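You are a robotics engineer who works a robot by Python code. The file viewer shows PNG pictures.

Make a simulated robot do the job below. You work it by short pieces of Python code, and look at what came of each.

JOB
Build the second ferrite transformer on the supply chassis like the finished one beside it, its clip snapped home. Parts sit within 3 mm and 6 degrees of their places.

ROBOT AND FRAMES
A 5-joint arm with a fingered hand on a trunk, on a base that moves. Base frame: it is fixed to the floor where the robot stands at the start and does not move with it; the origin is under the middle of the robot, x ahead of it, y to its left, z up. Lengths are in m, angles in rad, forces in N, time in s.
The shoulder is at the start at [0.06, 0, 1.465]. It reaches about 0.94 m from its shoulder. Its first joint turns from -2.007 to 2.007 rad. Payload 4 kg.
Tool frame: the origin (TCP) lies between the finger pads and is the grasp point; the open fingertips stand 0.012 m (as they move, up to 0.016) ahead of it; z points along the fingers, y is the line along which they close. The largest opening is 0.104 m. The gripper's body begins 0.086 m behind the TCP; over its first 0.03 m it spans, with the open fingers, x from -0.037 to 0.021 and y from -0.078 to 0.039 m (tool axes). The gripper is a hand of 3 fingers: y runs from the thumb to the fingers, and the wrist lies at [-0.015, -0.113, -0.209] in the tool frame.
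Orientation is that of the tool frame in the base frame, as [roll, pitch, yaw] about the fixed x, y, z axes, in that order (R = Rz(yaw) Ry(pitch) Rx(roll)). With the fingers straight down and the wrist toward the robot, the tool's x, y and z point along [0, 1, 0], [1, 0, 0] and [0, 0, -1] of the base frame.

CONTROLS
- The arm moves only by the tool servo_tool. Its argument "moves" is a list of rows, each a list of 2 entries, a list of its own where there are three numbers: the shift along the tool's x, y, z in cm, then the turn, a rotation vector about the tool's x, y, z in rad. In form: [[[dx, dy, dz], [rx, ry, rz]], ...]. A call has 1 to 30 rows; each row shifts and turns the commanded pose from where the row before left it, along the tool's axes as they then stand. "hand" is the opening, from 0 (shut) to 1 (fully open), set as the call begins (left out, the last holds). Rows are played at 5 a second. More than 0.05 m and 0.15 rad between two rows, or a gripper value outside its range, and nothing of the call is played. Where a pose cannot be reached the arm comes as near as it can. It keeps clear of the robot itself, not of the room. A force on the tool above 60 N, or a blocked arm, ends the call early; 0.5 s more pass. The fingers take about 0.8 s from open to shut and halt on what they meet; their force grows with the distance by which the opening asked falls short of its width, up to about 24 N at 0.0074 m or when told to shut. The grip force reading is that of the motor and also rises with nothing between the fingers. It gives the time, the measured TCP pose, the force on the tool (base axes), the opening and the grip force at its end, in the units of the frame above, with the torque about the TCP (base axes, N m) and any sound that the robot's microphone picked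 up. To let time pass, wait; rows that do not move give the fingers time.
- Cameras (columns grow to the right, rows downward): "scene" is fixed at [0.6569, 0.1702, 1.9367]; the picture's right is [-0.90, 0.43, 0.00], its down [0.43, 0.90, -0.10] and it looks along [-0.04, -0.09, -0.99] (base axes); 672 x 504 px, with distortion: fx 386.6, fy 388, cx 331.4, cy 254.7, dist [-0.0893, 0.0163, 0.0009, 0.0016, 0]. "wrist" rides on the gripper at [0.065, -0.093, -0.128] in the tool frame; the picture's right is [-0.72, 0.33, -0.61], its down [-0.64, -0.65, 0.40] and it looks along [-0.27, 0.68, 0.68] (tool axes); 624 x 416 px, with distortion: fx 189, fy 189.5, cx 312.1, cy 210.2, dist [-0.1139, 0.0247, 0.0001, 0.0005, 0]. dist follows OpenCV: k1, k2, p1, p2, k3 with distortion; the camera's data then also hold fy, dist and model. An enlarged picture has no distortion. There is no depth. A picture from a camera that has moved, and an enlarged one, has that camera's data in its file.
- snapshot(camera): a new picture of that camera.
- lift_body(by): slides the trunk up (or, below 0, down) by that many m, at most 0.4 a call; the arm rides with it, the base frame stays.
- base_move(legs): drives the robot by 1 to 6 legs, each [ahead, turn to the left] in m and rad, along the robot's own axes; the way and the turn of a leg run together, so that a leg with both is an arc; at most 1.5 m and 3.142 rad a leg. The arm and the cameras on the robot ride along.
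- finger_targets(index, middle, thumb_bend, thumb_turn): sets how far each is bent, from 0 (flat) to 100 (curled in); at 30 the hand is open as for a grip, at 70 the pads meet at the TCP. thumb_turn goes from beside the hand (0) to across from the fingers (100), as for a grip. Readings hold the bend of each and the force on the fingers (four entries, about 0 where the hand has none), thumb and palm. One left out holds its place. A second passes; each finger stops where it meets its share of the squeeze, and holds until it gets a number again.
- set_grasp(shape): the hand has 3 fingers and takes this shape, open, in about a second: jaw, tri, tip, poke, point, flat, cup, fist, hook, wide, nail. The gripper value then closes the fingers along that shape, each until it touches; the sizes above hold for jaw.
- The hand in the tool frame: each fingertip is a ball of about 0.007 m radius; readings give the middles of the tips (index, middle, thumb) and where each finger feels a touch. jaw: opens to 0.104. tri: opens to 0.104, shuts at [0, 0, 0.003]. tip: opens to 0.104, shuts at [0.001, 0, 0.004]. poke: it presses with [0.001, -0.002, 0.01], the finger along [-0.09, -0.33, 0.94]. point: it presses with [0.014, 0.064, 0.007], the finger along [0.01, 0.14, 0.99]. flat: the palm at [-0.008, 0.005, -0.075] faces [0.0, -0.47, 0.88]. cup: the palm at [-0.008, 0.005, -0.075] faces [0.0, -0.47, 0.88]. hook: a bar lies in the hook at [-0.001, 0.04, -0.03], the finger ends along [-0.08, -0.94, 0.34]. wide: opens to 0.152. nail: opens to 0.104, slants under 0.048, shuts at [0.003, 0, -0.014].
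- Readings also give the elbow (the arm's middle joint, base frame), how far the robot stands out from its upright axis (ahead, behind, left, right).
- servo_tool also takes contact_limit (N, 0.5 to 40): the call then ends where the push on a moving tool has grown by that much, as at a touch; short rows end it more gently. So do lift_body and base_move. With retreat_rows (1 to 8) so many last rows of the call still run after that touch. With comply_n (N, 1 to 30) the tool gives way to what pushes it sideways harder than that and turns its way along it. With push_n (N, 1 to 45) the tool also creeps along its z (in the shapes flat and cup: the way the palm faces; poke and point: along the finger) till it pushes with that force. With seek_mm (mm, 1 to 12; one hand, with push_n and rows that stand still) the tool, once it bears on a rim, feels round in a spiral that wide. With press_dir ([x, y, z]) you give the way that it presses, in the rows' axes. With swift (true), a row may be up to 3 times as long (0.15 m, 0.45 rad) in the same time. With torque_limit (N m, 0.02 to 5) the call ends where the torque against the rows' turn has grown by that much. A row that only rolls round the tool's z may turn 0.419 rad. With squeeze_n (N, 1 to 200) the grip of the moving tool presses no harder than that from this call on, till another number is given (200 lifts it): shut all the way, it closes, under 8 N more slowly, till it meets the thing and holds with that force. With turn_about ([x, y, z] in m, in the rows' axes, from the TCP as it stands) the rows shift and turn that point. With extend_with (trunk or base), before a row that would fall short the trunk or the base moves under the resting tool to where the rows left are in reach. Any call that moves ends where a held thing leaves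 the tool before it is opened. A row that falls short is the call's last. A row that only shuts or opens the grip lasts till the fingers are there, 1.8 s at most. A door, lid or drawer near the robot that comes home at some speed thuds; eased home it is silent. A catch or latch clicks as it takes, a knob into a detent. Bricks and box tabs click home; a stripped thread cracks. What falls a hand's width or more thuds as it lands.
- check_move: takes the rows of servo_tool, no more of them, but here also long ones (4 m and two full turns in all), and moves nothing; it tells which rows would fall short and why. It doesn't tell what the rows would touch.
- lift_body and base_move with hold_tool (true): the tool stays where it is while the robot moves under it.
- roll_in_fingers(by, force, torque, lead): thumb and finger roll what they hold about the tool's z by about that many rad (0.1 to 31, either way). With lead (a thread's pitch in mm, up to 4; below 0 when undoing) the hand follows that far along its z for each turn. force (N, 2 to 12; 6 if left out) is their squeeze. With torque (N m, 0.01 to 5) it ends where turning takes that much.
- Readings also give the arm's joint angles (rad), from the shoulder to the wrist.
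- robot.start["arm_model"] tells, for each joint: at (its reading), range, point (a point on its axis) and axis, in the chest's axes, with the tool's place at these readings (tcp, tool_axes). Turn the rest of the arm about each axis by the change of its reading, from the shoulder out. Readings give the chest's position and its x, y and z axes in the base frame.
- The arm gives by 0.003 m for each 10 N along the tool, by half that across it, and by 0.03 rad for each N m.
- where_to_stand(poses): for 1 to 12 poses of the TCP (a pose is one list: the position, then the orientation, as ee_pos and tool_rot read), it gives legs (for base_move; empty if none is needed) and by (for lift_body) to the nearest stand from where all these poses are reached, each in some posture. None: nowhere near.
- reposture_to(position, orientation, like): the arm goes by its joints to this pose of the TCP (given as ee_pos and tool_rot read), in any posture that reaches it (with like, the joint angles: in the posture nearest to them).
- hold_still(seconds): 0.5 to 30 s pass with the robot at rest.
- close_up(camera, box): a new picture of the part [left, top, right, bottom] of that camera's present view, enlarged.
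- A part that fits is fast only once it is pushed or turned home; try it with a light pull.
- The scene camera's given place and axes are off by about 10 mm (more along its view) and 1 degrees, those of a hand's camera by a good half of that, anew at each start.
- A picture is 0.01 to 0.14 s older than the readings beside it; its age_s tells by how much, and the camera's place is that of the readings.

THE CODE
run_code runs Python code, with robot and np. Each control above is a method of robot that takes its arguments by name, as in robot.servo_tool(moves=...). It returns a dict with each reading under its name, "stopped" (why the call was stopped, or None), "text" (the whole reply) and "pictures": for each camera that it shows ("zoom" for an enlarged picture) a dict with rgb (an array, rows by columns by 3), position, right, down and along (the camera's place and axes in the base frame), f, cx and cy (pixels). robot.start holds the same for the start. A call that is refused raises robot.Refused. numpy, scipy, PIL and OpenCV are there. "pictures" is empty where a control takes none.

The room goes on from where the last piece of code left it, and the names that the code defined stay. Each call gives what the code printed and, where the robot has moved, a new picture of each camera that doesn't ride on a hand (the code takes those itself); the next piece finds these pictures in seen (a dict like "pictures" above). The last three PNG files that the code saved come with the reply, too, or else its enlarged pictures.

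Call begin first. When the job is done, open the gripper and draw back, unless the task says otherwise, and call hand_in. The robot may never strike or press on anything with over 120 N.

Request:
begin()

```text
The code runs in /workdir/runs/start0.
time: 0.0
ee_pos: [0.1748, 0.3779, 1.0221]
tool_rot: [2.643, -0.041, 2.786]
force: [-0.1, -0.3, 0.3]
moment: [0.01, 0.02, -0.01]
opening: 0.1034
grasp_force: 0.0
shape: jaw
bend: [30.0, 30.0, 30.0, 97.0]
finger forces: [0.1, 0.0, 0.0, 0.0, 0.1, 0.0]
fingertips: [[0.006, 0.0579, 0.0034], [-0.0108, 0.0586, 0.0047], [0.0002, -0.0591, 0.0016]]
joint angles: [-1.234, 1.433, 0.0, 2.241, 0.0, -1.676, 0.045]
elbow: [0.1747, 0.3228, 1.4743]
trunk travel left (down, up): [-0.978, 0.012]
robot x, y, heading: [0.0016, 0.0008, 0.001]
stands out: [0.286, 0.286, 0.44, 0.326]
chest position: [0.0011, 0.0009, 1.4642]
chest axes: [[1.0, 0.0, 0.0], [0.0, 1.0, -0.0002], [0.0, 0.0002, 1.0]]
at 0 s; pictures: scene
```

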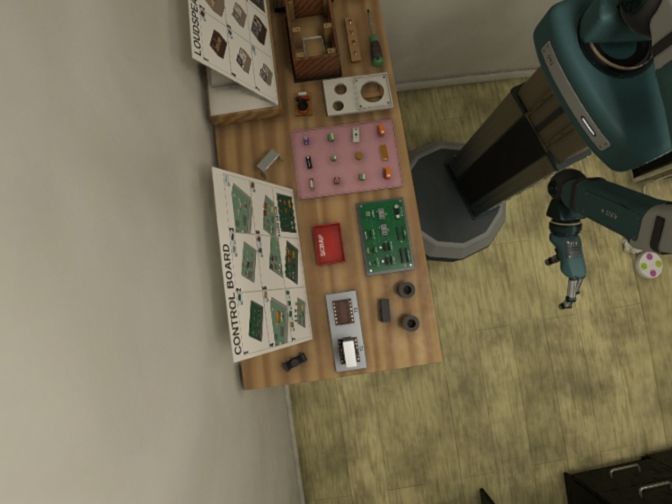

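```python
print(robot.start.keys())
for k,v in robot.start.items():
    if k not in('pictures','text'): print(k,v)
p=robot.start['pictures']['scene']
print({k:v for k,v in p.items() if k!='rgb'})
r=robot.close_up(camera='scene',box=[305,270,435,385])
r=robot.close_up(camera='scene',box=[200,130,460,400])
r=robot.close_up(camera='scene',box=[320,285,385,378])
```

```text
dict_keys(['stopped', 'text', 'time', 'ee_pos', 'tool_rot', 'force', 'moment', 'opening', 'grasp_force', 'shape', 'bend', 'finger forces', 'fingertips', 'joint angles', 'elbow', 'trunk travel left (down, up)', 'robot x, y, heading', 'stands out', 'chest position', 'chest axes', 'pictures', 'arm_model'])
stopped None
time 0.0
ee_pos [0.1748, 0.3779, 1.0221]
tool_rot [2.643, -0.041, 2.786]
force [-0.1, -0.3, 0.3]
moment [0.01, 0.02, -0.01]
opening 0.1034
grasp_force 0.0
shape jaw
bend [30.0, 30.0, 30.0, 97.0]
finger forces [0.1, 0.0, 0.0, 0.0, 0.1, 0.0]
fingertips [[0.006, 0.0579, 0.0034], [-0.0108, 0.0586, 0.0047], [0.0002, -0.0591, 0.0016]]
joint angles [-1.234, 1.433, 0.0, 2.241, 0.0, -1.676, 0.045]
elbow [0.1747, 0.3228, 1.4743]
trunk travel left (down, up) [-0.978, 0.012]
robot x, y, heading [0.0016, 0.0008, 0.001]
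stands out [0.286, 0.286, 0.44, 0.326]
chest position [0.0011, 0.0009, 1.4642]
chest axes [[1.0, 0.0, 0.0], [0.0, 1.0, -0.0002], [0.0, 0.0002, 1.0]]
arm_model {'at': [-1.23412, 1.43222, 0.0, 2.24083, 0.0, -1.67621, 0.04503], 'range': [[-1.95477, 1.95477], [-0.31416, 2.70526], [0.0, 0.0], [0.03491, 2.56563], [0.0, 0.0], [-2.00713, 2.00713], [-3.00197, 3.00197]], 'point': [[0.06, -0.0003, -0.0999], [0.06, -0.0003, 0.0001], [0.0933, 0.0949, 0.0142], [0.1728, 0.3218, 0.01], [0.1644, 0.298, -0.1068], [0.124, 0.1827, -0.3147], [0.1451, 0.2428, -0.3436]], 'axis': [[0.0, 0.0002, -1.0], [-0.9439, 0.3304, 0.0001], [0.0, 0.0, 0.0], [-0.9439, 0.3304, 0.0001], [0.0, 0.0, 0.0], [-0.9439, 0.3304, 0.0001], [0.3008, 0.8596, -0.413]], 'slides': [False, False, False, False, False, False, False], 'tcp': [0.1744, 0.377, -0.4434], 'tool_axes': [[-0.9367, 0.3476, 0.0411], [0.324, 0.8164, 0.478], [0.1326, 0.4611, -0.8774]]}
{'position': array([0.6569, 0.1702, 1.9367]), 'right': array([-0.9013,  0.4331,  0.    ]), 'down': array([ 0.4309,  0.8968, -0.1007]), 'along': array([-0.0436, -0.0908, -0.9949]), 'f': 386.6, 'cx': 331.4, 'cy': 254.7, 'fy': 388.0, 'dist': array([-0.0893,  0.0163,  0.0009,  0.0016,  0.    ]), 'model': 'radial', 'age_s': 0.096}
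at 0 s; pictures: 002_zoom.png, 003_zoom.png, 004_zoom.png
```

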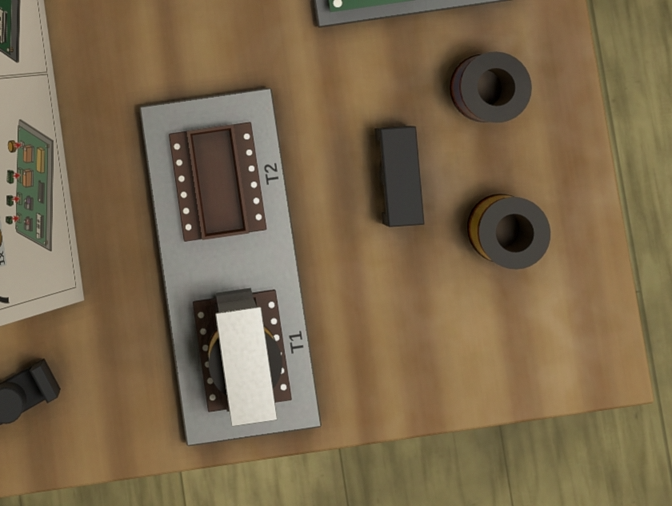

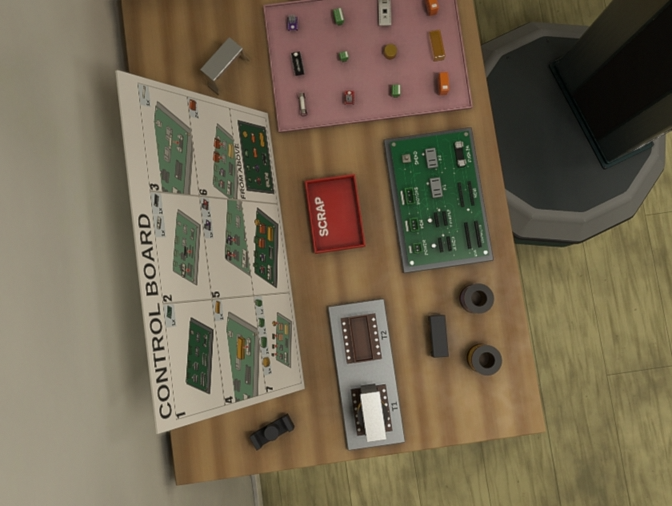

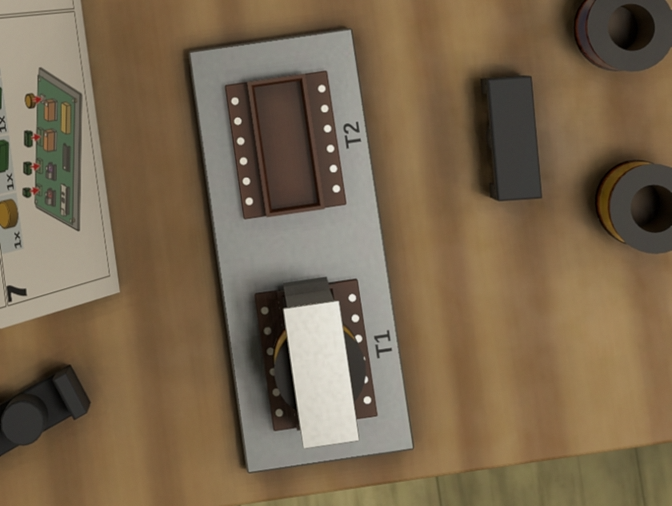

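```python
r=robot.close_up(camera='scene',box=[270,335,325,385])
r=robot.close_up(camera='scene',box=[243,138,298,185])
r=robot.close_up(camera='scene',box=[370,275,435,340])
```

```text
at 0 s; pictures: 005_zoom.png, 006_zoom.png, 007_zoom.png
```

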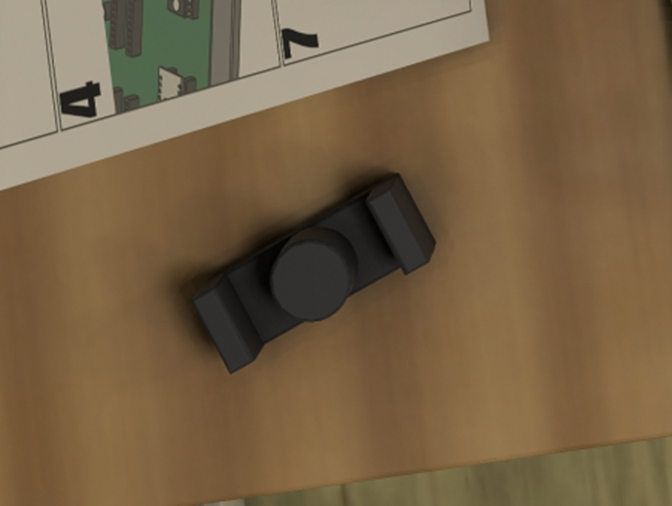

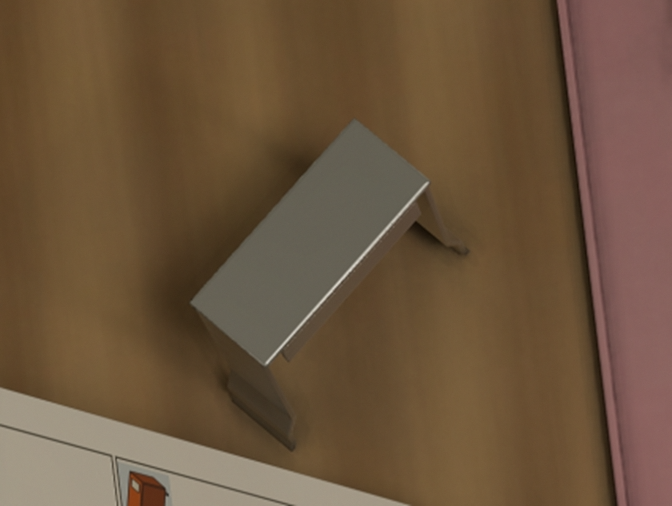

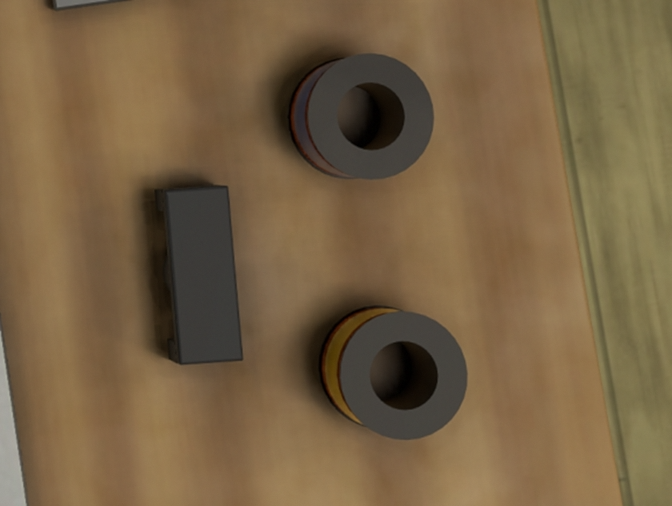

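```python
r=robot.close_up(camera='scene',box=[180,0,420,180])
r=robot.snapshot(camera='wrist')
from PIL import Image
Image.fromarray(r['pictures']['wrist']['rgb']).save('w.png')
print({k:v for k,v in r['pictures']['wrist'].items() if k!='rgb'})
r=robot.close_up(camera='scene',box=[325,325,375,378])
Image.fromarray(r['pictures']['zoom']['rgb']).save('z.png')
print({k:v for k,v in r['pictures']['zoom'].items() if k!='rgb'})
r=robot.close_up(camera='scene',box=[180,0,420,180])
Image.fromarray(r['pictures']['zoom']['rgb']).save('z2.png')
```

```text
{'position': array([0.068 , 0.2664, 1.092 ]), 'right': array([ 0.698 , -0.266 ,  0.6649]), 'down': array([ 0.4429, -0.5691, -0.6928]), 'along': array([ 0.5626,  0.7781, -0.2794]), 'f': 189.0, 'cx': 312.1, 'cy': 210.2, 'fy': 189.5, 'dist': array([-1.139e-01,  2.470e-02,  1.000e-04,  5.000e-04,  0.000e+00]), 'model': 'radial', 'age_s': 0.039}
{'position': array([0.6569, 0.1702, 1.9367]), 'right': array([-0.9013,  0.4331,  0.    ]), 'down': array([ 0.4309,  0.8968, -0.1007]), 'along': array([-0.0436, -0.0908, -0.9949]), 'f': 3638.5, 'cx': 159.6, 'cy': -661.2, 'age_s': 0.096}
at 0 s; pictures: w.png, z.png, z2.png
```

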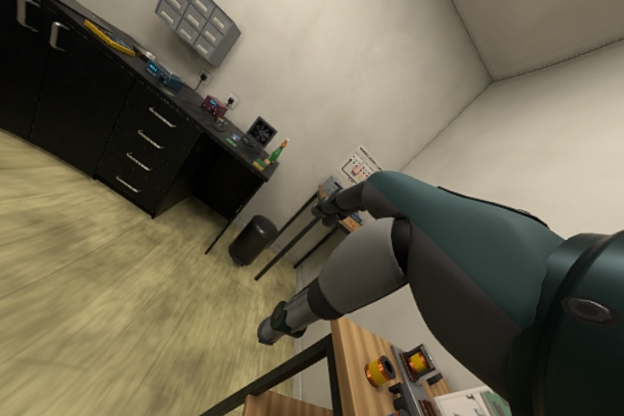

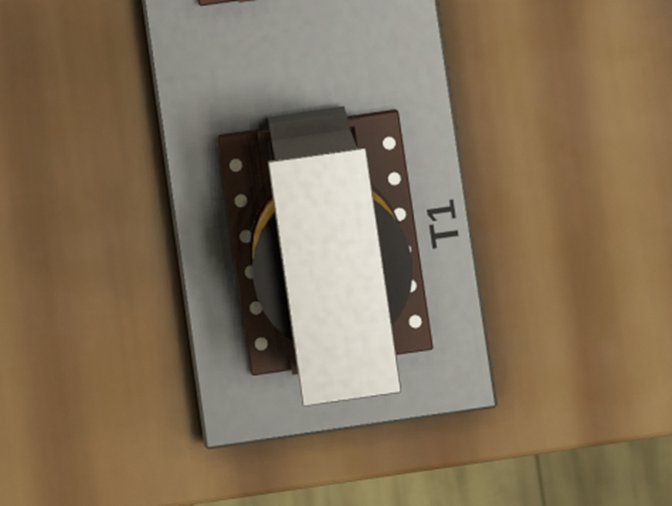

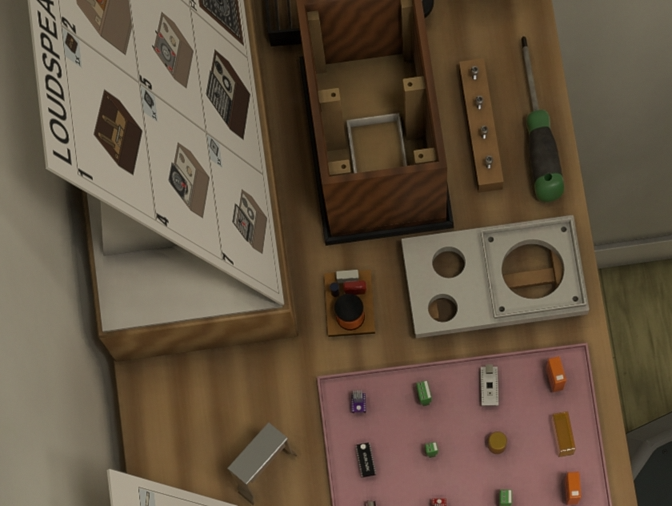

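```python
import cv2, time
from scipy.spatial.transform import Rotation as Rot
from scipy.optimize import least_squares
from PIL import Image, ImageDraw
np.set_printoptions(precision=4,suppress=True,linewidth=150)
def Kof(p): return np.array([[p['f'],0,p['cx']],[0,p.get('fy',p['f']),p['cy']],[0,0,1.]])
def Rof(p): return np.array([p['right'],p['down'],p['along']],float)
def ray(p,uv):
    d=np.array(p.get('dist',np.zeros(5)),float)
    x=cv2.undistortPointsIter(np.array([[uv]],float),Kof(p),d,None,None,(3,100,1e-10))[0,0]
    v=Rof(p).T@np.array([x[0],x[1],1.]); return np.array(p['position'],float),v/np.linalg.norm(v)
def onz(p,uv,z):
    o,v=ray(p,uv); return o+v*(z-o[2])/v[2]
def proj(p,X):
    X=np.atleast_2d(np.array(X,float)); Xc=(X-p['position'])@Rof(p).T
    d=np.array(p.get('dist',np.zeros(5)),float)
    return cv2.projectPoints(Xc,np.zeros(3),np.zeros(3),Kof(p),d)[0][:,0]
def tri(obs):
    A=np.zeros((3,3));b=np.zeros(3);L=[]
    for p,uv in obs:
        o,v=ray(p,uv);M=np.eye(3)-np.outer(v,v);A+=M;b+=M@o;L.append((o,M))
    X=np.linalg.solve(A,b);return X,[np.linalg.norm(M@(X-o)) for o,M in L]
PICS={}
def zoom(cam,box,name=None):
    r=robot.close_up(camera=cam,box=[float(b) for b in box]);p=r['pictures']['zoom']
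    if name: PICS[name]=p; Image.fromarray(p['rgb']).save(name+'.png')
    return p
def snap(cam,name=None):
    r=robot.snapshot(camera=cam);p=r['pictures'][cam]
    if name: PICS[name]=p; Image.fromarray(p['rgb']).save(name+'.png')
    return p
p=zoom('wrist',[320,310,479,416],'w0')
p=zoom('scene',[305,270,455,385],'s0')
print(PICS['w0']['rgb'].shape,PICS['s0']['rgb'].shape)
```

```text
(414, 624, 3) (506, 672, 3)
at 0 s; pictures: w0.png, s0.png
```

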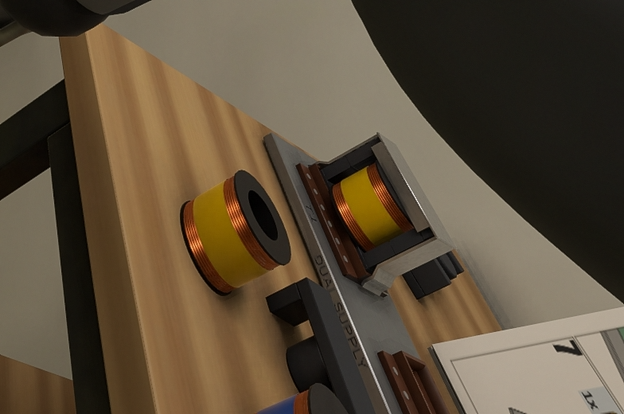

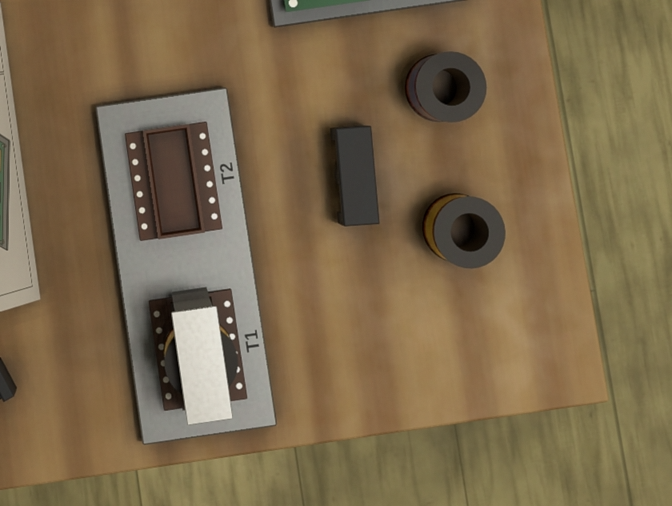

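```python
w,s=PICS['w0'],PICS['s0']
for n,a,b in [('corner',(84,33),(608,401)),('bob',(262,217),(470,232)),('ch',(271,133),(275,425)),('clip1',(378,134),(232,419)),('clip2',(436,236),(216,307)),('core',(306,279),(379,223))]:
    print(n,*tri([(w,a),(s,b)]))
p=zoom('wrist',[390,335,450,395],'w1')
p=zoom('wrist',[355,345,415,416],'w2')
```

```text
corner [0.4633 0.4566 0.8388] [np.float64(0.0196163922559053), np.float64(0.01961639225590525)]
bob [0.4973 0.3245 0.886 ] [np.float64(0.010624740725487178), np.float64(0.010624740725487157)]
ch [0.6583 0.3835 0.8488] [np.float64(0.011765283129995939), np.float64(0.011765283129996012)]
clip1 [0.6795 0.3548 0.918 ] [np.float64(0.011911927765329972), np.float64(0.01191192776532993)]
clip2 [0.6586 0.2939 0.9184] [np.float64(0.009923559868854138), np.float64(0.009923559868854157)]
core [0.5436 0.2977 0.8718] [np.float64(0.009968253557384428), np.float64(0.009968253557384472)]
at 0 s; pictures: w1.png, w2.png
```

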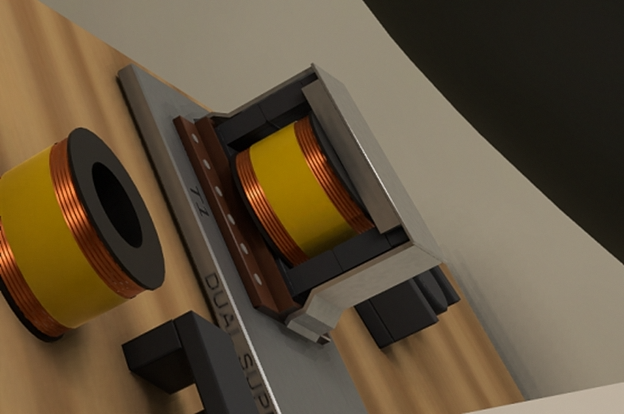

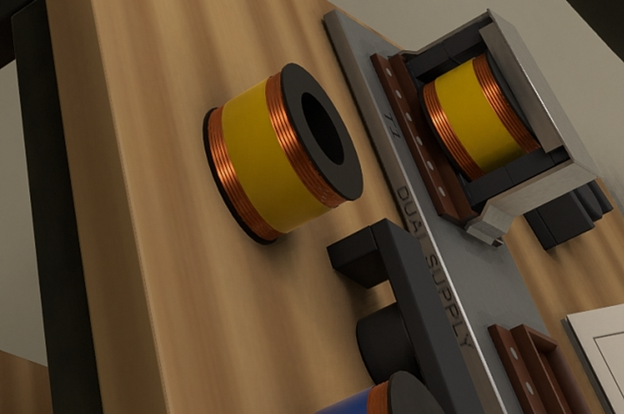

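```python
S0=robot.start['pictures']['scene']
zt=0.845
for n,uv,z in [('bench FL',(442,362),zt),('bench BL',(244,389),zt),('bench F far',(381,0),zt),('T2',(343,311),zt+.012),('T1 top',(349,353),zt+.07),('core up',(295.5,362),zt+.03),('core dn',(384,310),zt+.03),('bob y',(411,323),zt+.04),('bob b',(406,290),zt+.04),('clip',(268,160),zt+.06),('sign bl',(313,339),zt),('sign br',(294,189),zt),('sign tl',(233,361),zt+.2),('sign tr',(212,168),zt+.2),('wall',(300,503),0),('wall2',(289,388),0),('cab',(566,472),0.0),('cab2',(671,452),0.0),('ball',(650,264),0.05)]:
    print(n,onz(S0,uv,z))
AM=robot.start['arm_model']
AT=np.array(AM['at']);PT=np.array(AM['point']);AX=np.array(AM['axis']);RG=np.array(AM['range'])
J=[0,1,3,5,6]
def fk_chest(q):
    R=np.eye(3);t=np.zeros(3)
    for j in J:
        a=AX[j]/np.linalg.norm(AX[j]);Rj=Rot.from_rotvec(a*(q[j]-AT[j])).as_matrix()
        tj=PT[j]-Rj@PT[j]
        t=R@tj+t;R=R@Rj
    U,_,Vt=np.linalg.svd(np.array(AM['tool_axes']).T)
    return R@np.array(AM['tcp'])+t,R@(U@Vt)
def RR(r): return Rot.from_euler('xyz',r['tool_rot']).as_matrix()
def fk(q,r):
    p,R=fk_chest(q);C=np.array(r['chest axes']).T
    return C@p+np.array(r['chest position']),C@R
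st=robot.start
print(fk(st['joint angles'],st),RR(st))
q=AT.copy();q[0]=0;q[6]=0
print(fk_chest(q))
```

```text
bench FL [0.4607 0.475  0.845 ]
bench BL [0.9907 0.3024 0.845 ]
bench F far [ 0.1165 -0.5927  0.845 ]
T2 [0.6483 0.2264 0.857 ]
T1 top [0.6819 0.3277 0.915 ]
core up [0.8239 0.2931 0.875 ]
core dn [0.5465 0.2716 0.875 ]
bob y [0.4971 0.3338 0.885 ]
bob b [0.4697 0.2486 0.885 ]
clip [ 0.6564 -0.2375  0.905 ]
sign bl [0.7573 0.2605 0.845 ]
sign br [ 0.6242 -0.1484  0.845 ]
sign tl [0.9259 0.2105 1.045 ]
sign tr [ 0.7865 -0.2243  1.045 ]
wall [1.2384 1.0225 0.    ]
wall2 [1.0448 0.4947 0.    ]
cab [-0.0158  1.4888 -0.    ]
cab2 [-0.5688  1.6759  0.    ]
ball [-0.8911  0.7541  0.05  ]
(array([0.1754, 0.3774, 1.0204]), array([[-0.9367,  0.3242,  0.1323],
       [ 0.3478,  0.817 ,  0.4599],
       [ 0.041 ,  0.4768, -0.878 ]])) [[-0.9367  0.3241  0.1327]
 [ 0.3479  0.8165  0.4608]
 [ 0.041   0.4778 -0.8775]]
(array([ 0.4535,  0.0148, -0.4441]), array([[ 0.0001,  0.878 ,  0.4786],
       [ 1.    , -0.0002,  0.0002],
       [ 0.0003,  0.4786, -0.878 ]]))
at 0 s; pictures: none, as the robot has not moved
```

```python
LAST=dict(robot.start)
def upd(r):
    global LAST
    LAST=r; return r
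def pos(r=None): return np.array((r or LAST)['ee_pos'],float)
def ori(r=None): return RR(r or LAST)
def show(r=None):
    r=r or LAST
    R=ori(r)
    print('t',r['time'],'pos',pos(r),'yaw_y %.2f'%np.degrees(np.arctan2(R[1,1],R[0,1])),'zax',R[:,2],'F',r['force'],'M',r['moment'],'open',r['opening'],'gf',r['grasp_force'],'stop',r['stopped'])
    for l in r['text'].split('\n'):
        if any(k in l.lower() for k in('sound','click','thud','short','heard')): print('  >>',l)
def Rdown(yaw,tx=0,ty=0):
    y=np.array([np.cos(yaw),np.sin(yaw),0]);z=np.array([0,0,-1.]);x=np.cross(y,z)
    return np.array([x,y,z]).T@Rot.from_rotvec([tx,0,0]).as_matrix()@Rot.from_rotvec([0,ty,0]).as_matrix()
def fk_off(r):
    p,R=fk(r['joint angles'],r); return R.T@(pos(r)-p),R.T@ori(r)
def ik(p,Rd,r=None,wyaw=0.01,q0=None):
    r=r or LAST
    q=np.array(q0 if q0 is not None else r['joint angles'],float)
    def f(x):
        q[J]=x;pp,R=fk(q,r)
        e=Rot.from_matrix(R@Rd.T).as_rotvec()
        if wyaw<0.05:
            g=R.T@[0,0,1.];gd=Rd.T@[0,0,1.]
            return np.r_[(pp-p)*10,g-gd,e[2]*wyaw*0.1]
        return np.r_[(pp-p)*10,e[0],e[1],e[2]*wyaw]
    x0=np.clip(q[J],RG[J,0]+1e-3,RG[J,1]-1e-3)
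    s=least_squares(f,x0,bounds=(RG[J,0],RG[J,1]),xtol=1e-10)
    q[J]=s.x;pp,R=fk(q,r)
    return q.copy(),pp,R
def rows_from(p0,R0,poses):
    rows=[]
    for p,R in poses:
        rows.append([(R0.T@(p-p0)*100).tolist(),Rot.from_matrix(R0.T@R).as_rotvec().tolist()]);p0,R0=p,R
    return rows
def plan(p,Rd=None,step=0.03,astep=0.09,wyaw=0.01):
    p0,R0=pos(),ori();p=np.array(p,float)
    if Rd is None: Rd=R0
    q,pp,R1=ik(p,Rd,wyaw=wyaw)
    if np.linalg.norm(pp-p)>0.002: raise Exception('unreachable %s'%(pp-p))
    rv=Rot.from_matrix(R0.T@R1).as_rotvec()
    n=int(max(1,np.ceil(np.linalg.norm(p-p0)/step),np.ceil(np.linalg.norm(rv)/astep)))
    poses=[];q=None
    for i in range(1,n+1):
        s=i/n;pi=p0+(p-p0)*s;Ri=R0@Rot.from_rotvec(rv*s).as_matrix()
        if i<n: q,_,Ri=ik(pi,Ri,q0=q,wyaw=1)
        else: Ri=R1
        poses.append((pi,Ri))
    return rows_from(p0,R0,poses),R1
def go(p,Rd=None,step=0.03,astep=0.09,wyaw=0.01,quiet=False,**kw):
    rows,R1=plan(p,Rd,step,astep,wyaw)
    for i in range(0,len(rows),30):
        r=upd(robot.servo_tool(moves=rows[i:i+30],**kw))
        if r['stopped']: break
    if not quiet:
        show(r);print('   err mm',(pos()-p)*1000,'deg',np.degrees(Rot.from_matrix(ori()@R1.T).as_rotvec()))
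    return r
r=go([0.22,0.37,1.08],Rdown(1.2))
print(r['text'])
r=go([0.45,0.33,1.05],Rdown(0.7))
print(r['pictures'].keys())
p=snap('wrist','w3')
```

```text
t 0.6 pos [0.1764 0.3774 1.0263] yaw_y 68.08 zax [ 0.129   0.4284 -0.8943] F [0.2, -0.2, 1.4] M [0.0, -0.01, 0.03] open 0.1034 gf 0.1 stop None
  >> out of reach, approached as far as the arm can: row 1 (row 1: the arm would meet the robot's body; short by 0.007 m and 0.052 rad)
   err mm [-43.6   7.4 -53.7] deg [25.1683 -8.5608  3.975 ]
time: 0.6
ee_pos: [0.1764, 0.3774, 1.0263]
tool_rot: [2.679, -0.036, 2.777]
force: [0.2, -0.2, 1.4]
moment: [0.0, -0.01, 0.03]
opening: 0.1034
grasp_force: 0.1
shape: jaw
bend: [30.0, 30.0, 30.0, 97.0]
finger forces: [0.1, 0.0, 0.1, 0.0, 0.1, 0.0]
fingertips: [[0.006, 0.0579, 0.0034], [-0.0108, 0.0586, 0.0047], [0.0002, -0.0591, 0.0016]]
joint angles: [-1.227, 1.391, 0.0, 2.264, 0.0, -1.623, 0.042]
elbow: [0.1793, 0.3227, 1.4897]
out of reach, approached as far as the arm can: row 1 (row 1: the arm would meet the robot's body; short by 0.007 m and 0.052 rad)
joints allow a turn about the tool's z of: [0.0, 0.0]
trunk travel left (down, up): [-0.978, 0.012]
robot x, y, heading: [0.0016, 0.0008, 0.001]
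stands out: [0.286, 0.286, 0.44, 0.326]
chest position: [0.0012, 0.0007, 1.4642]
chest axes: [[1.0, 0.0, -0.0001], [0.0, 1.0, -0.0001], [0.0001, 0.0001, 1.0]]
t 0.8 pos [0.1763 0.3775 1.0264] yaw_y 68.14 zax [ 0.1286  0.4285 -0.8943] F [0.2, 0.8, 0.5] M [0.02, 0.03, -0.03] open 0.1034 gf 0.1 stop None
  >> out of reach, approached as far as the arm can: row 1 (row 1: the arm would meet the robot's body; short by 0.029 m and 0.07 rad)
   err mm [-273.7   47.5  -23.6] deg [ 22.8606 -14.1438  29.5352]
dict_keys([])
at 1 s; pictures: scene, w3.png
```

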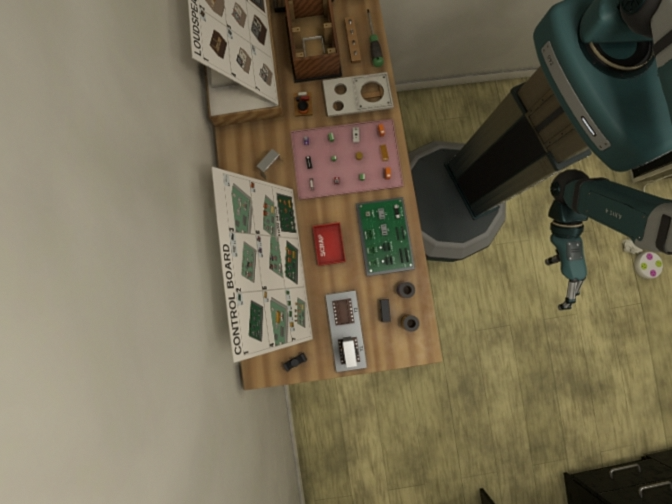

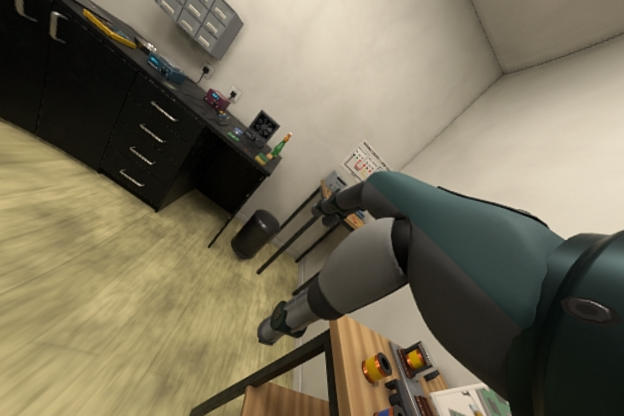

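```python
for tgt,R in [([0.25,0.50,1.04],ori()),([0.26,0.50,1.04],Rdown(1.2)),([0.27,0.50,1.04],Rdown(1.2,0.2))]:
    rows,R1=plan(tgt,R)
    print(robot.check_move(moves=rows)['text'])
```

```text
every row is in reach
fingertips at the last pose, as now bent (base frame): [[0.267, 0.55, 1.064], [0.283, 0.544, 1.063], [0.228, 0.452, 1.013]]
every row is in reach
fingertips at the last pose, as now bent (base frame): [[0.278, 0.555, 1.038], [0.294, 0.549, 1.037], [0.237, 0.445, 1.039]]
every row is in reach
fingertips at the last pose, as now bent (base frame): [[0.288, 0.553, 1.026], [0.304, 0.547, 1.025], [0.246, 0.446, 1.051]]
at 1 s; pictures: scene
```

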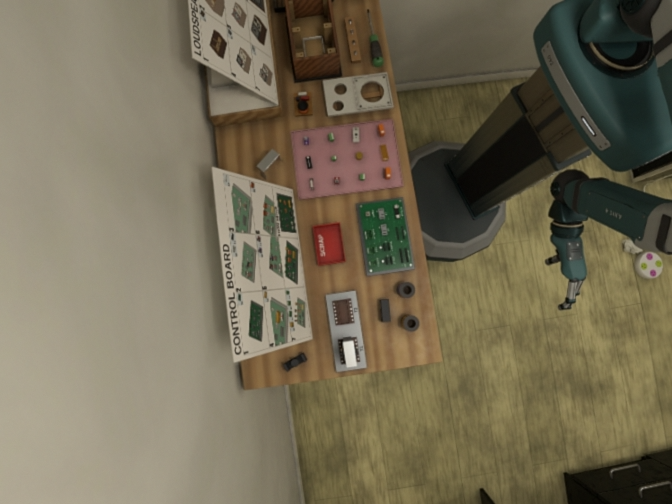

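```python
r=go([0.26,0.50,1.04],Rdown(1.2))
r=go([0.40,0.42,1.04],Rdown(0.9))
r=go([0.53,0.26,1.02],Rdown(0.5))
p=snap('wrist','w3')
```

```text
t 2.6 pos [0.261  0.4993 1.0405] yaw_y 66.65 zax [ 0.0012  0.0001 -1.    ] F [0.9, -0.1, 1.2] M [0.0, -0.02, 0.02] open 0.1035 gf 0.0 stop None
   err mm [ 1.  -0.7  0.5] deg [ 0.0085 -0.0661 -0.0145]
t 5.0 pos [0.4035 0.4181 1.0409] yaw_y 49.23 zax [-0.0008 -0.004  -1.    ] F [-0.1, -0.3, 0.6] M [-0.01, 0.03, 0.01] open 0.1035 gf 0.1 stop None
   err mm [ 3.5 -1.9  0.9] deg [-0.2308  0.0472 -0.2269]
t 6.9 pos [0.5283 0.2622 1.0184] yaw_y 27.34 zax [-0.0023  0.001  -1.    ] F [-0.9, -1.2, 0.1] M [0.02, 0.0, -0.01] open 0.1035 gf 0.1 stop None
   err mm [-1.7  2.2 -1.6] deg [ 0.0599  0.1337 -0.0103]
at 7 s; pictures: scene, w3.png
```

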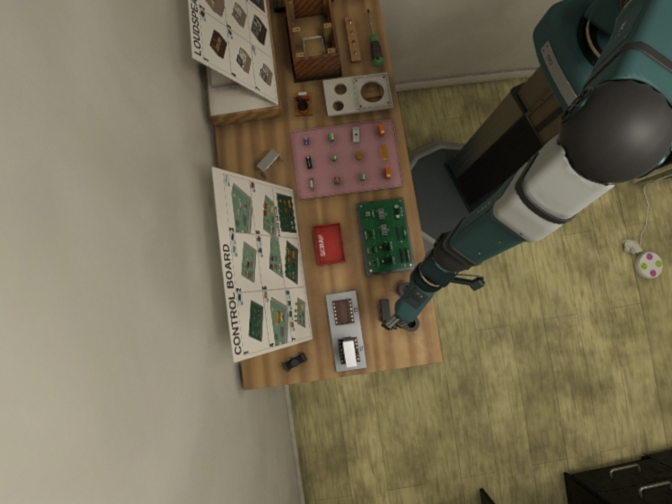

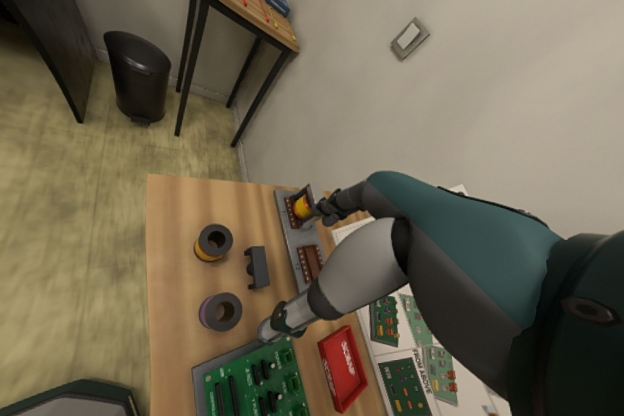

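```python
r=upd(robot.hold_still(seconds=1));show()
def zoom_at(cam,X,half,name=None,base=None):
    b=base or snap(cam)
    uv=proj(b,X)[0];H,W=b['rgb'].shape[:2]
    hx=half;hy=half*H/W
    cx=np.clip(uv[0],hx,W-hx);cy=np.clip(uv[1],hy,H-hy)
    p=zoom(cam,[cx-hx,cy-hy,cx+hx,cy+hy],name)
    p['tp']=pos();p['tR']=ori();p['cam']=cam
    return p
p=zoom_at('scene',[0.665,0.275,0.857],56,'s1')
p=zoom('wrist',[260,180,364,300],'w4')
p=zoom('wrist',[180,210,300,340],'w5')
```

```text
t 7.9 pos [0.5285 0.2619 1.0184] yaw_y 27.40 zax [-0.0014 -0.0007 -1.    ] F [0.1, -0.2, 0.1] M [-0.02, 0.01, 0.0] open 0.1035 gf 0.1 stop None
at 8 s; pictures: scene, s1.png, w4.png, w5.png
```

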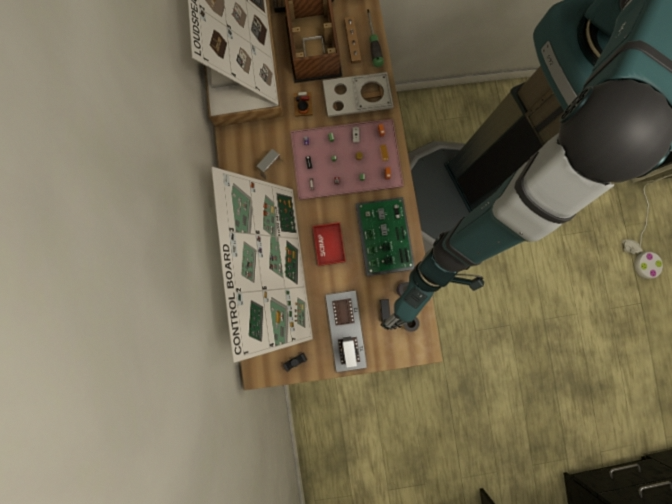

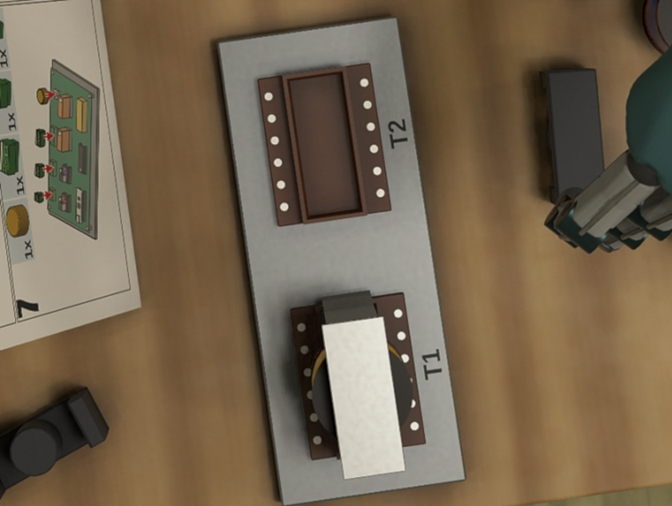

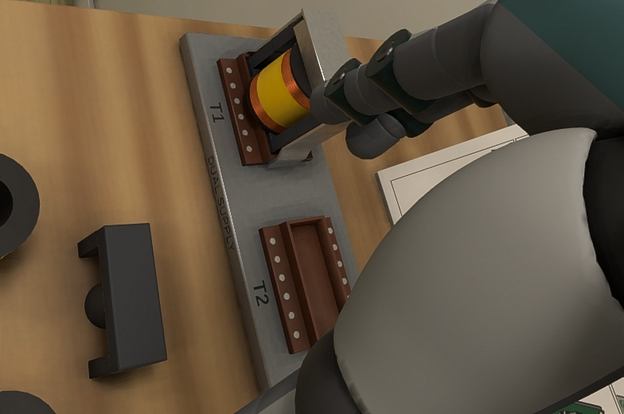

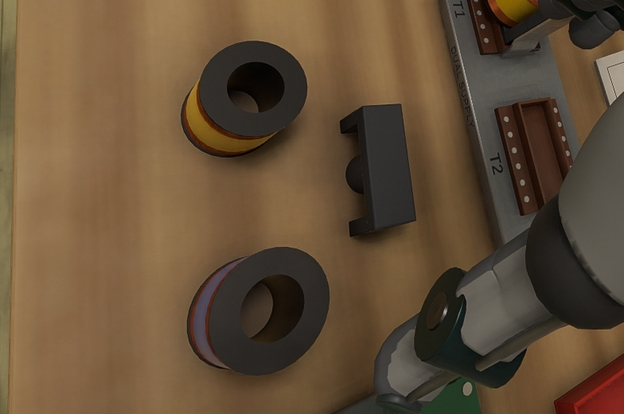

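```python
A0=np.radians(-18.0);U=np.array([np.cos(A0),np.sin(A0),0]);V=np.array([-np.sin(A0),np.cos(A0),0]);Z=np.array([0,0,1.])
def W(u,v,z): return U*u+V*v+Z*z
def B(p): p=np.array(p);return np.stack([p@U,p@V,p@Z],-1)
def go_q(p,pitch,roll,**kw):
    # pose by joint-space style: pitch of tool (0 = down, + = fingers forward), wrist roll
    q=np.array(LAST['joint angles'],float)
    def f(x):
        q[[0,1,3,5]]=x;q[6]=0;_,R0=fk(q,LAST);q[6]=roll;pp,R=fk(q,LAST)
        return np.r_[(pp-p)*10,R0[2,1]-np.sin(pitch)]
    s=least_squares(f,q[[0,1,3,5]].copy());f(s.x);pp,R=fk(q,LAST)
    return go(p,R,wyaw=1,**kw)
CAL=[]
T2g=np.array([0.648,0.235,0.857])
def calshot(i):
    upd(robot.hold_still(seconds=0.6))
    b=snap('wrist');b['tp']=pos();b['tR']=ori();b['cam']='wrist'
    d={'full':b}
    d['T2']=zoom_at('wrist',T2g,56,base=b)
    d['T1']=zoom_at('wrist',[0.68,0.33,0.87],56,base=b)
    d['pcb']=zoom_at('wrist',onz(S0,(386,236),0.855),110,base=b)
    CAL.append(d)
calshot(0)
for (u,v,z,pi,ro) in [(0.54,0.33,0.99,0,0),(0.55,0.31,0.97,-0.3,0),(0.55,0.33,1.0,-0.2,0.5),(0.55,0.33,1.0,-0.2,-0.5),(0.52,0.25,1.02,0.25,0)]:
    go_q(W(u,v,z),pi,ro);calshot(0)
def sheet(ims,name,cols=3,s=0.75):
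    ims=[cv2.resize(i,(int(624*s),int(416*s)),interpolation=cv2.INTER_AREA) for i in ims]
    while len(ims)%cols: ims.append(ims[0]*0)
    Image.fromarray(np.vstack([np.hstack(ims[i:i+cols]) for i in range(0,len(ims),cols)])).save(name)
sheet([c['full']['rgb'] for c in CAL],'a.png');sheet([c['T2']['rgb'] for c in CAL],'b.png')
```

```text
t 10.0 pos [0.6134 0.1474 0.9892] yaw_y 13.13 zax [-0.003   0.0014 -1.    ] F [0.7, -0.3, -0.3] M [0.02, -0.05, 0.0] open 0.1035 gf 0.1 stop None
   err mm [-2.1461  0.4205 -0.8   ] deg [ 0.0757  0.1704 -0.1507]
t 12.5 pos [0.6193 0.1259 0.9686] yaw_y 11.24 zax [-0.2838 -0.0564 -0.9572] F [0.1, 0.6, -0.3] M [-0.02, 0.0, 0.0] open 0.1035 gf 0.0 stop None
   err mm [ 0.4236  1.0318 -1.4   ] deg [ 0.0634 -0.3617  0.1891]
t 14.7 pos [0.6238 0.1439 1.0016] yaw_y -12.16 zax [-0.1884  0.2595 -0.9472] F [0.7, -1.3, 0.0] M [0.0, 0.01, 0.02] open 0.1035 gf 0.1 stop None
   err mm [-1.2567  0.0107  1.6   ] deg [ 0.092   0.1955 -0.2343]
t 18.1 pos [0.6259 0.1447 0.9976] yaw_y 38.15 zax [-0.0521 -0.3181 -0.9466] F [0.4, 0.2, 0.1] M [-0.01, 0.03, 0.02] open 0.1035 gf 0.1 stop None
   err mm [ 0.8433  0.8107 -2.4   ] deg [-0.3221 -0.0576  0.3662]
t 20.8 pos [0.5727 0.0764 1.0218] yaw_y 6.60 zax [ 0.242   0.0322 -0.9697] F [0.4, -1.0, 0.0] M [-0.02, 0.03, 0.0] open 0.1035 gf 0.1 stop None
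   err mm [ 0.8964 -0.6753  1.8   ] deg [ 0.1956  0.2198 -0.1907]
at 21 s; pictures: scene, a.png, b.png
```

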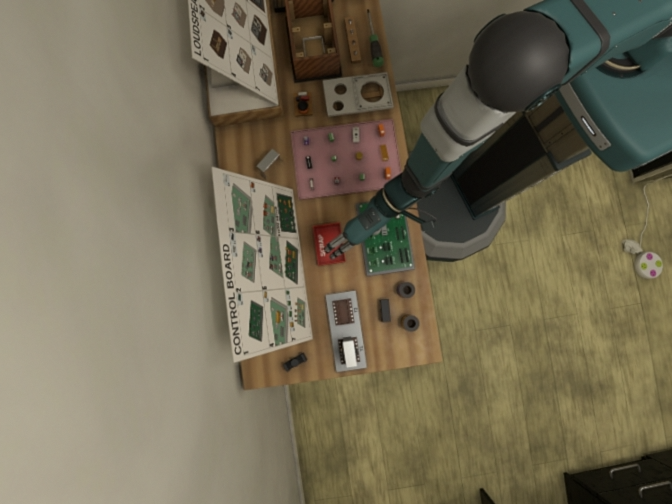

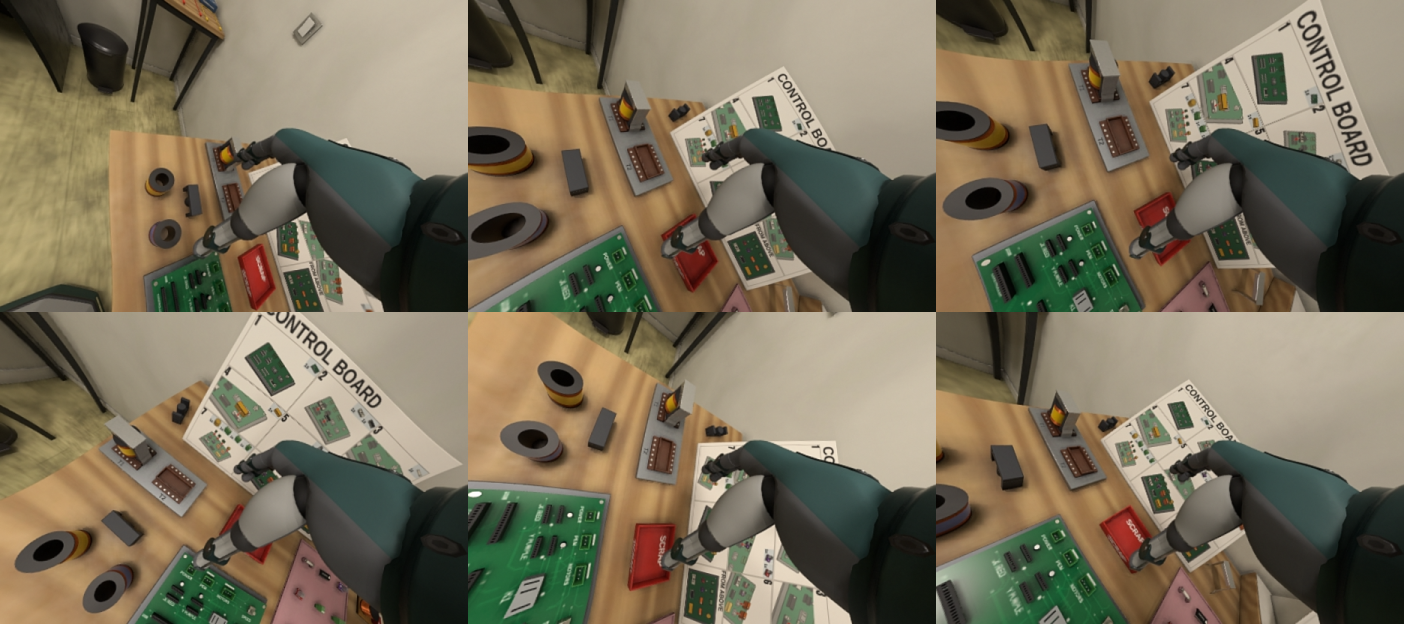

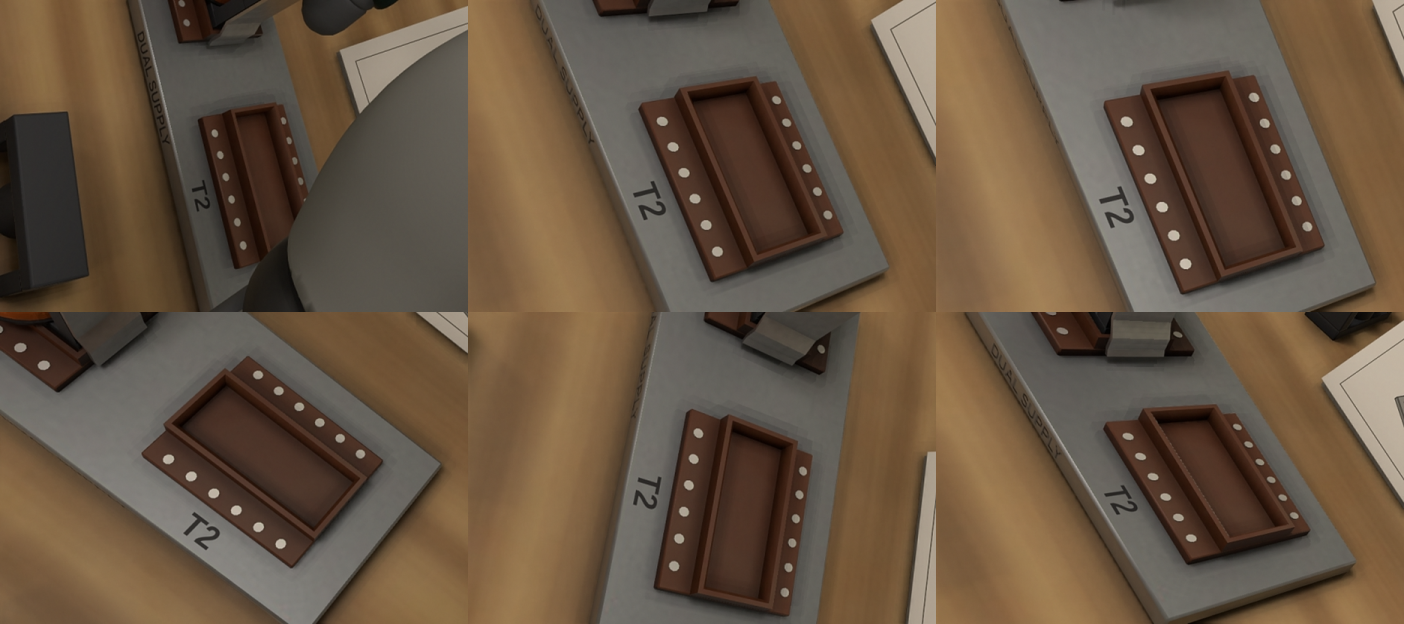

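```python
def blobs(rgb,amin=12,amax=900):
    g=rgb[...,2].astype(np.float32)
    k=cv2.getStructuringElement(cv2.MORPH_ELLIPSE,(31,31))
    th=g-cv2.morphologyEx(g,cv2.MORPH_OPEN,k)
    m=(th>40).astype(np.uint8)
    n,lab,stt,cen=cv2.connectedComponentsWithStats(m)
    out=[]
    for i in range(1,n):
        x,y,w,h,a=stt[i]
        if not(amin<=a<=amax) or a<0.5*w*h or max(w,h)>3*min(w,h): continue
        mk=cv2.dilate((lab==i).astype(np.uint8),np.ones((3,3)))>0
        ring=(cv2.dilate(mk.astype(np.uint8),np.ones((5,5)))>0)&~mk
        c=np.median(rgb[ring].astype(float),0)
        if not c[0]>1.3*c[2]: continue
        ys,xs=np.nonzero(mk);wt=np.clip(g[mk]-c[2],0,None)
        out.append([(xs*wt).sum()/wt.sum(),(ys*wt).sum()/wt.sum()])
    return np.array(out)
s1=PICS['s1'];bs=blobs(s1['rgb']);bs=bs[bs[:,1]<230];bs=bs[(bs[:,0]>250)&(bs[:,0]<400)]
D0=np.array([onz(s1,b,0.857) for b in bs]);o=np.lexsort((B(D0)[:,1],B(D0)[:,0]>B(D0)[:,0].mean()));D0=D0[o];bs=bs[o]
print(B(D0))
def match(p,D,tol=7):
    b=blobs(p['rgb']);pr=proj(p,D);best=None
    if len(b)==0: return {}
    for i in range(len(pr)):
        for j in range(len(b)):
            t=b[j]-pr[i];d=np.linalg.norm((pr+t)[:,None]-b[None],axis=2)
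            sc=np.clip(1-d.min(1)/(2*tol),0,None).sum()
            if best is None or sc>best[0]: best=(sc,d)
    d=best[1];return {i:b[d[i].argmin()] for i in range(len(D)) if d[i].min()<2*tol}
for c in CAL:
    c['m']=match(c['T2'],D0);print(len(c['m']),np.mean([c['m'][i]-proj(c['T2'],D0[i])[0] for i in c['m']],0))
p=CAL[1]['full'];print(p['tR'].T@(p['position']-p['tp']),Rof(p)@p['tR'])
p=CAL[3]['full'];print(p['tR'].T@(p['position']-p['tp']),Rof(p)@p['tR'])
```

```text
[[0.5238 0.3922 0.857 ]
 [0.5238 0.4025 0.857 ]
 [0.5236 0.4128 0.857 ]
 [0.5236 0.4231 0.857 ]
 [0.5235 0.4334 0.857 ]
 [0.5234 0.4437 0.857 ]
 [0.569  0.3926 0.857 ]
 [0.5689 0.4029 0.857 ]
 [0.5688 0.4132 0.857 ]
 [0.5687 0.4234 0.857 ]
 [0.5687 0.4337 0.857 ]
 [0.5686 0.444  0.857 ]]
10 [29.3845 22.5973]
12 [30.7144  3.4651]
12 [33.7448  0.8605]
12 [  6.8578 -15.1851]
12 [35.3557 34.1933]
12 [23.4682 -3.6935]
[ 0.0648 -0.0912 -0.127 ] [[-0.7189  0.3276 -0.6131]
 [-0.6417 -0.652   0.404 ]
 [-0.2674  0.6838  0.6789]]
[ 0.065  -0.0913 -0.126 ] [[-0.7168  0.3265 -0.6162]
 [-0.6432 -0.651   0.4033]
 [-0.2694  0.6853  0.6765]]
at 21 s; pictures: none, as the robot has not moved
```

```python
for c in CAL:
    p=c['full'];print(p['tR'].T@(p['position']-p['tp']),Rot.from_matrix(Rof(p)@p['tR']).as_rotvec(),np.abs(c['T2']['position']-p['position']).max())
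def corr(p,x):
    q=dict(p);R=Rof(p);q['position']=np.array(p['position'])+R.T@x[:3]
    R2=Rot.from_rotvec(x[3:6]).as_matrix()@R;q['right'],q['down'],q['along']=R2;return q
Rn=Rof(CAL[1]['full'])@CAL[1]['full']['tR'];tn=np.array([0.065,-0.092,-0.127])
def fromtool(p):
    q=dict(p);q['position']=p['tp']+p['tR']@tn;q['right'],q['down'],q['along']=Rn@p['tR'].T;return q
def dots(x):
    c=x[:3];a=x[3];u=np.array([np.cos(a),np.sin(a),0]);v=np.array([-np.sin(a),np.cos(a),0])
    return np.array([c+u*s*x[4]/2+v*(k-2.5)*x[5] for s in(-1,1) for k in range(6)])
for mode in(0,1):
    def res(x):
        D=dots(x[6:]);o=[]
        for c in CAL:
            p=corr(fromtool(c['T2']) if mode else c['T2'],x[:6]);ii=list(c['m'])
            o.append((proj(p,D[ii])-np.array([c['m'][i] for i in ii])).ravel())
        return np.concatenate(o+[x[:3]/0.005,x[3:6]/0.01])
    s=least_squares(res,np.r_[np.zeros(6),D0.mean(0),A0,0.045,0.0103],x_scale=0.01)
    print(mode,s.x,np.sqrt(np.mean(s.fun**2)),np.degrees(s.x[9]),np.sqrt(np.diag(np.linalg.inv(s.jac.T@s.jac))))
```

```text
[ 0.0644 -0.0925 -0.1273] [ 0.676  -0.8391 -2.3457] 0.0
[ 0.0648 -0.0912 -0.127 ] [ 0.6768 -0.8361 -2.3442] 0.0
[ 0.0654 -0.091  -0.1276] [ 0.6788 -0.8345 -2.3445] 0.0
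[ 0.065  -0.0913 -0.126 ] [ 0.6812 -0.8374 -2.3416] 0.0
[ 0.0647 -0.0904 -0.1283] [ 0.6781 -0.8345 -2.3466] 0.0
[ 0.0651 -0.0932 -0.1268] [ 0.6795 -0.8368 -2.3451] 0.0
0 [ 0.002  -0.0048  0.0077 -0.0116 -0.0099  0.0099  0.6614  0.2233  0.8669 -0.3083  0.0441  0.01  ] 0.4053881947867534 -17.666432480981737 [0.0004 0.0006 0.0004 0.0018 0.0016 0.001  0.0002 0.0001 0.0003 0.0014 0.0001 0.    ]
1 [ 0.0039 -0.0051  0.0054 -0.0093 -0.0137  0.0088  0.6602  0.2215  0.8709 -0.3105  0.0439  0.01  ] 1.108716236476237 -17.79090642443249 [0.0004 0.0006 0.0004 0.0017 0.0016 0.001  0.0002 0.0001 0.0003 0.0014 0.0001 0.    ]
at 21 s; pictures: none, as the robot has not moved
```

```python
mode=0
s=least_squares(res,np.r_[np.zeros(6),D0.mean(0),A0,0.045,0.0103],x_scale=0.01)
XW=s.x[:6].copy();XD=s.x[6:].copy();XS=np.zeros(6)
def C(p): return corr(p,XW) if p.get('cam')=='wrist' else corr(p,XS)
def big(p,name,k=2,box=None,pts=None,lines=None):
    im=p['rgb'];x0=y0=0
    if box: x0,y0,x1,y1=box;im=im[y0:y1,x0:x1]
    im=cv2.resize(im,None,fx=k,fy=k,interpolation=cv2.INTER_CUBIC)
    im=(255*(im/255.)**0.7).astype(np.uint8).copy()
    tr=lambda uv:((np.array(uv)-[x0,y0]+0.5)*k-0.5)
    if pts is not None:
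        for uv in proj(C(p),pts): cv2.circle(im,tuple(np.round(tr(uv)*16).astype(int).tolist()),40,(255,0,0),1,cv2.LINE_AA,4)
    if lines is not None:
        for L in lines:
            uv=np.round(tr(proj(C(p),L))*16).astype(np.int32);cv2.polylines(im,[uv],False,(0,255,255),1,cv2.LINE_AA,4)
    if name: Image.fromarray(im).save(name)
    return im
big(CAL[2]['T2'],'a.png');big(CAL[4]['T2'],'b.png');big(CAL[1]['T1'],'c.png')
```

```text
at 21 s; pictures: a.png, b.png, c.png
```

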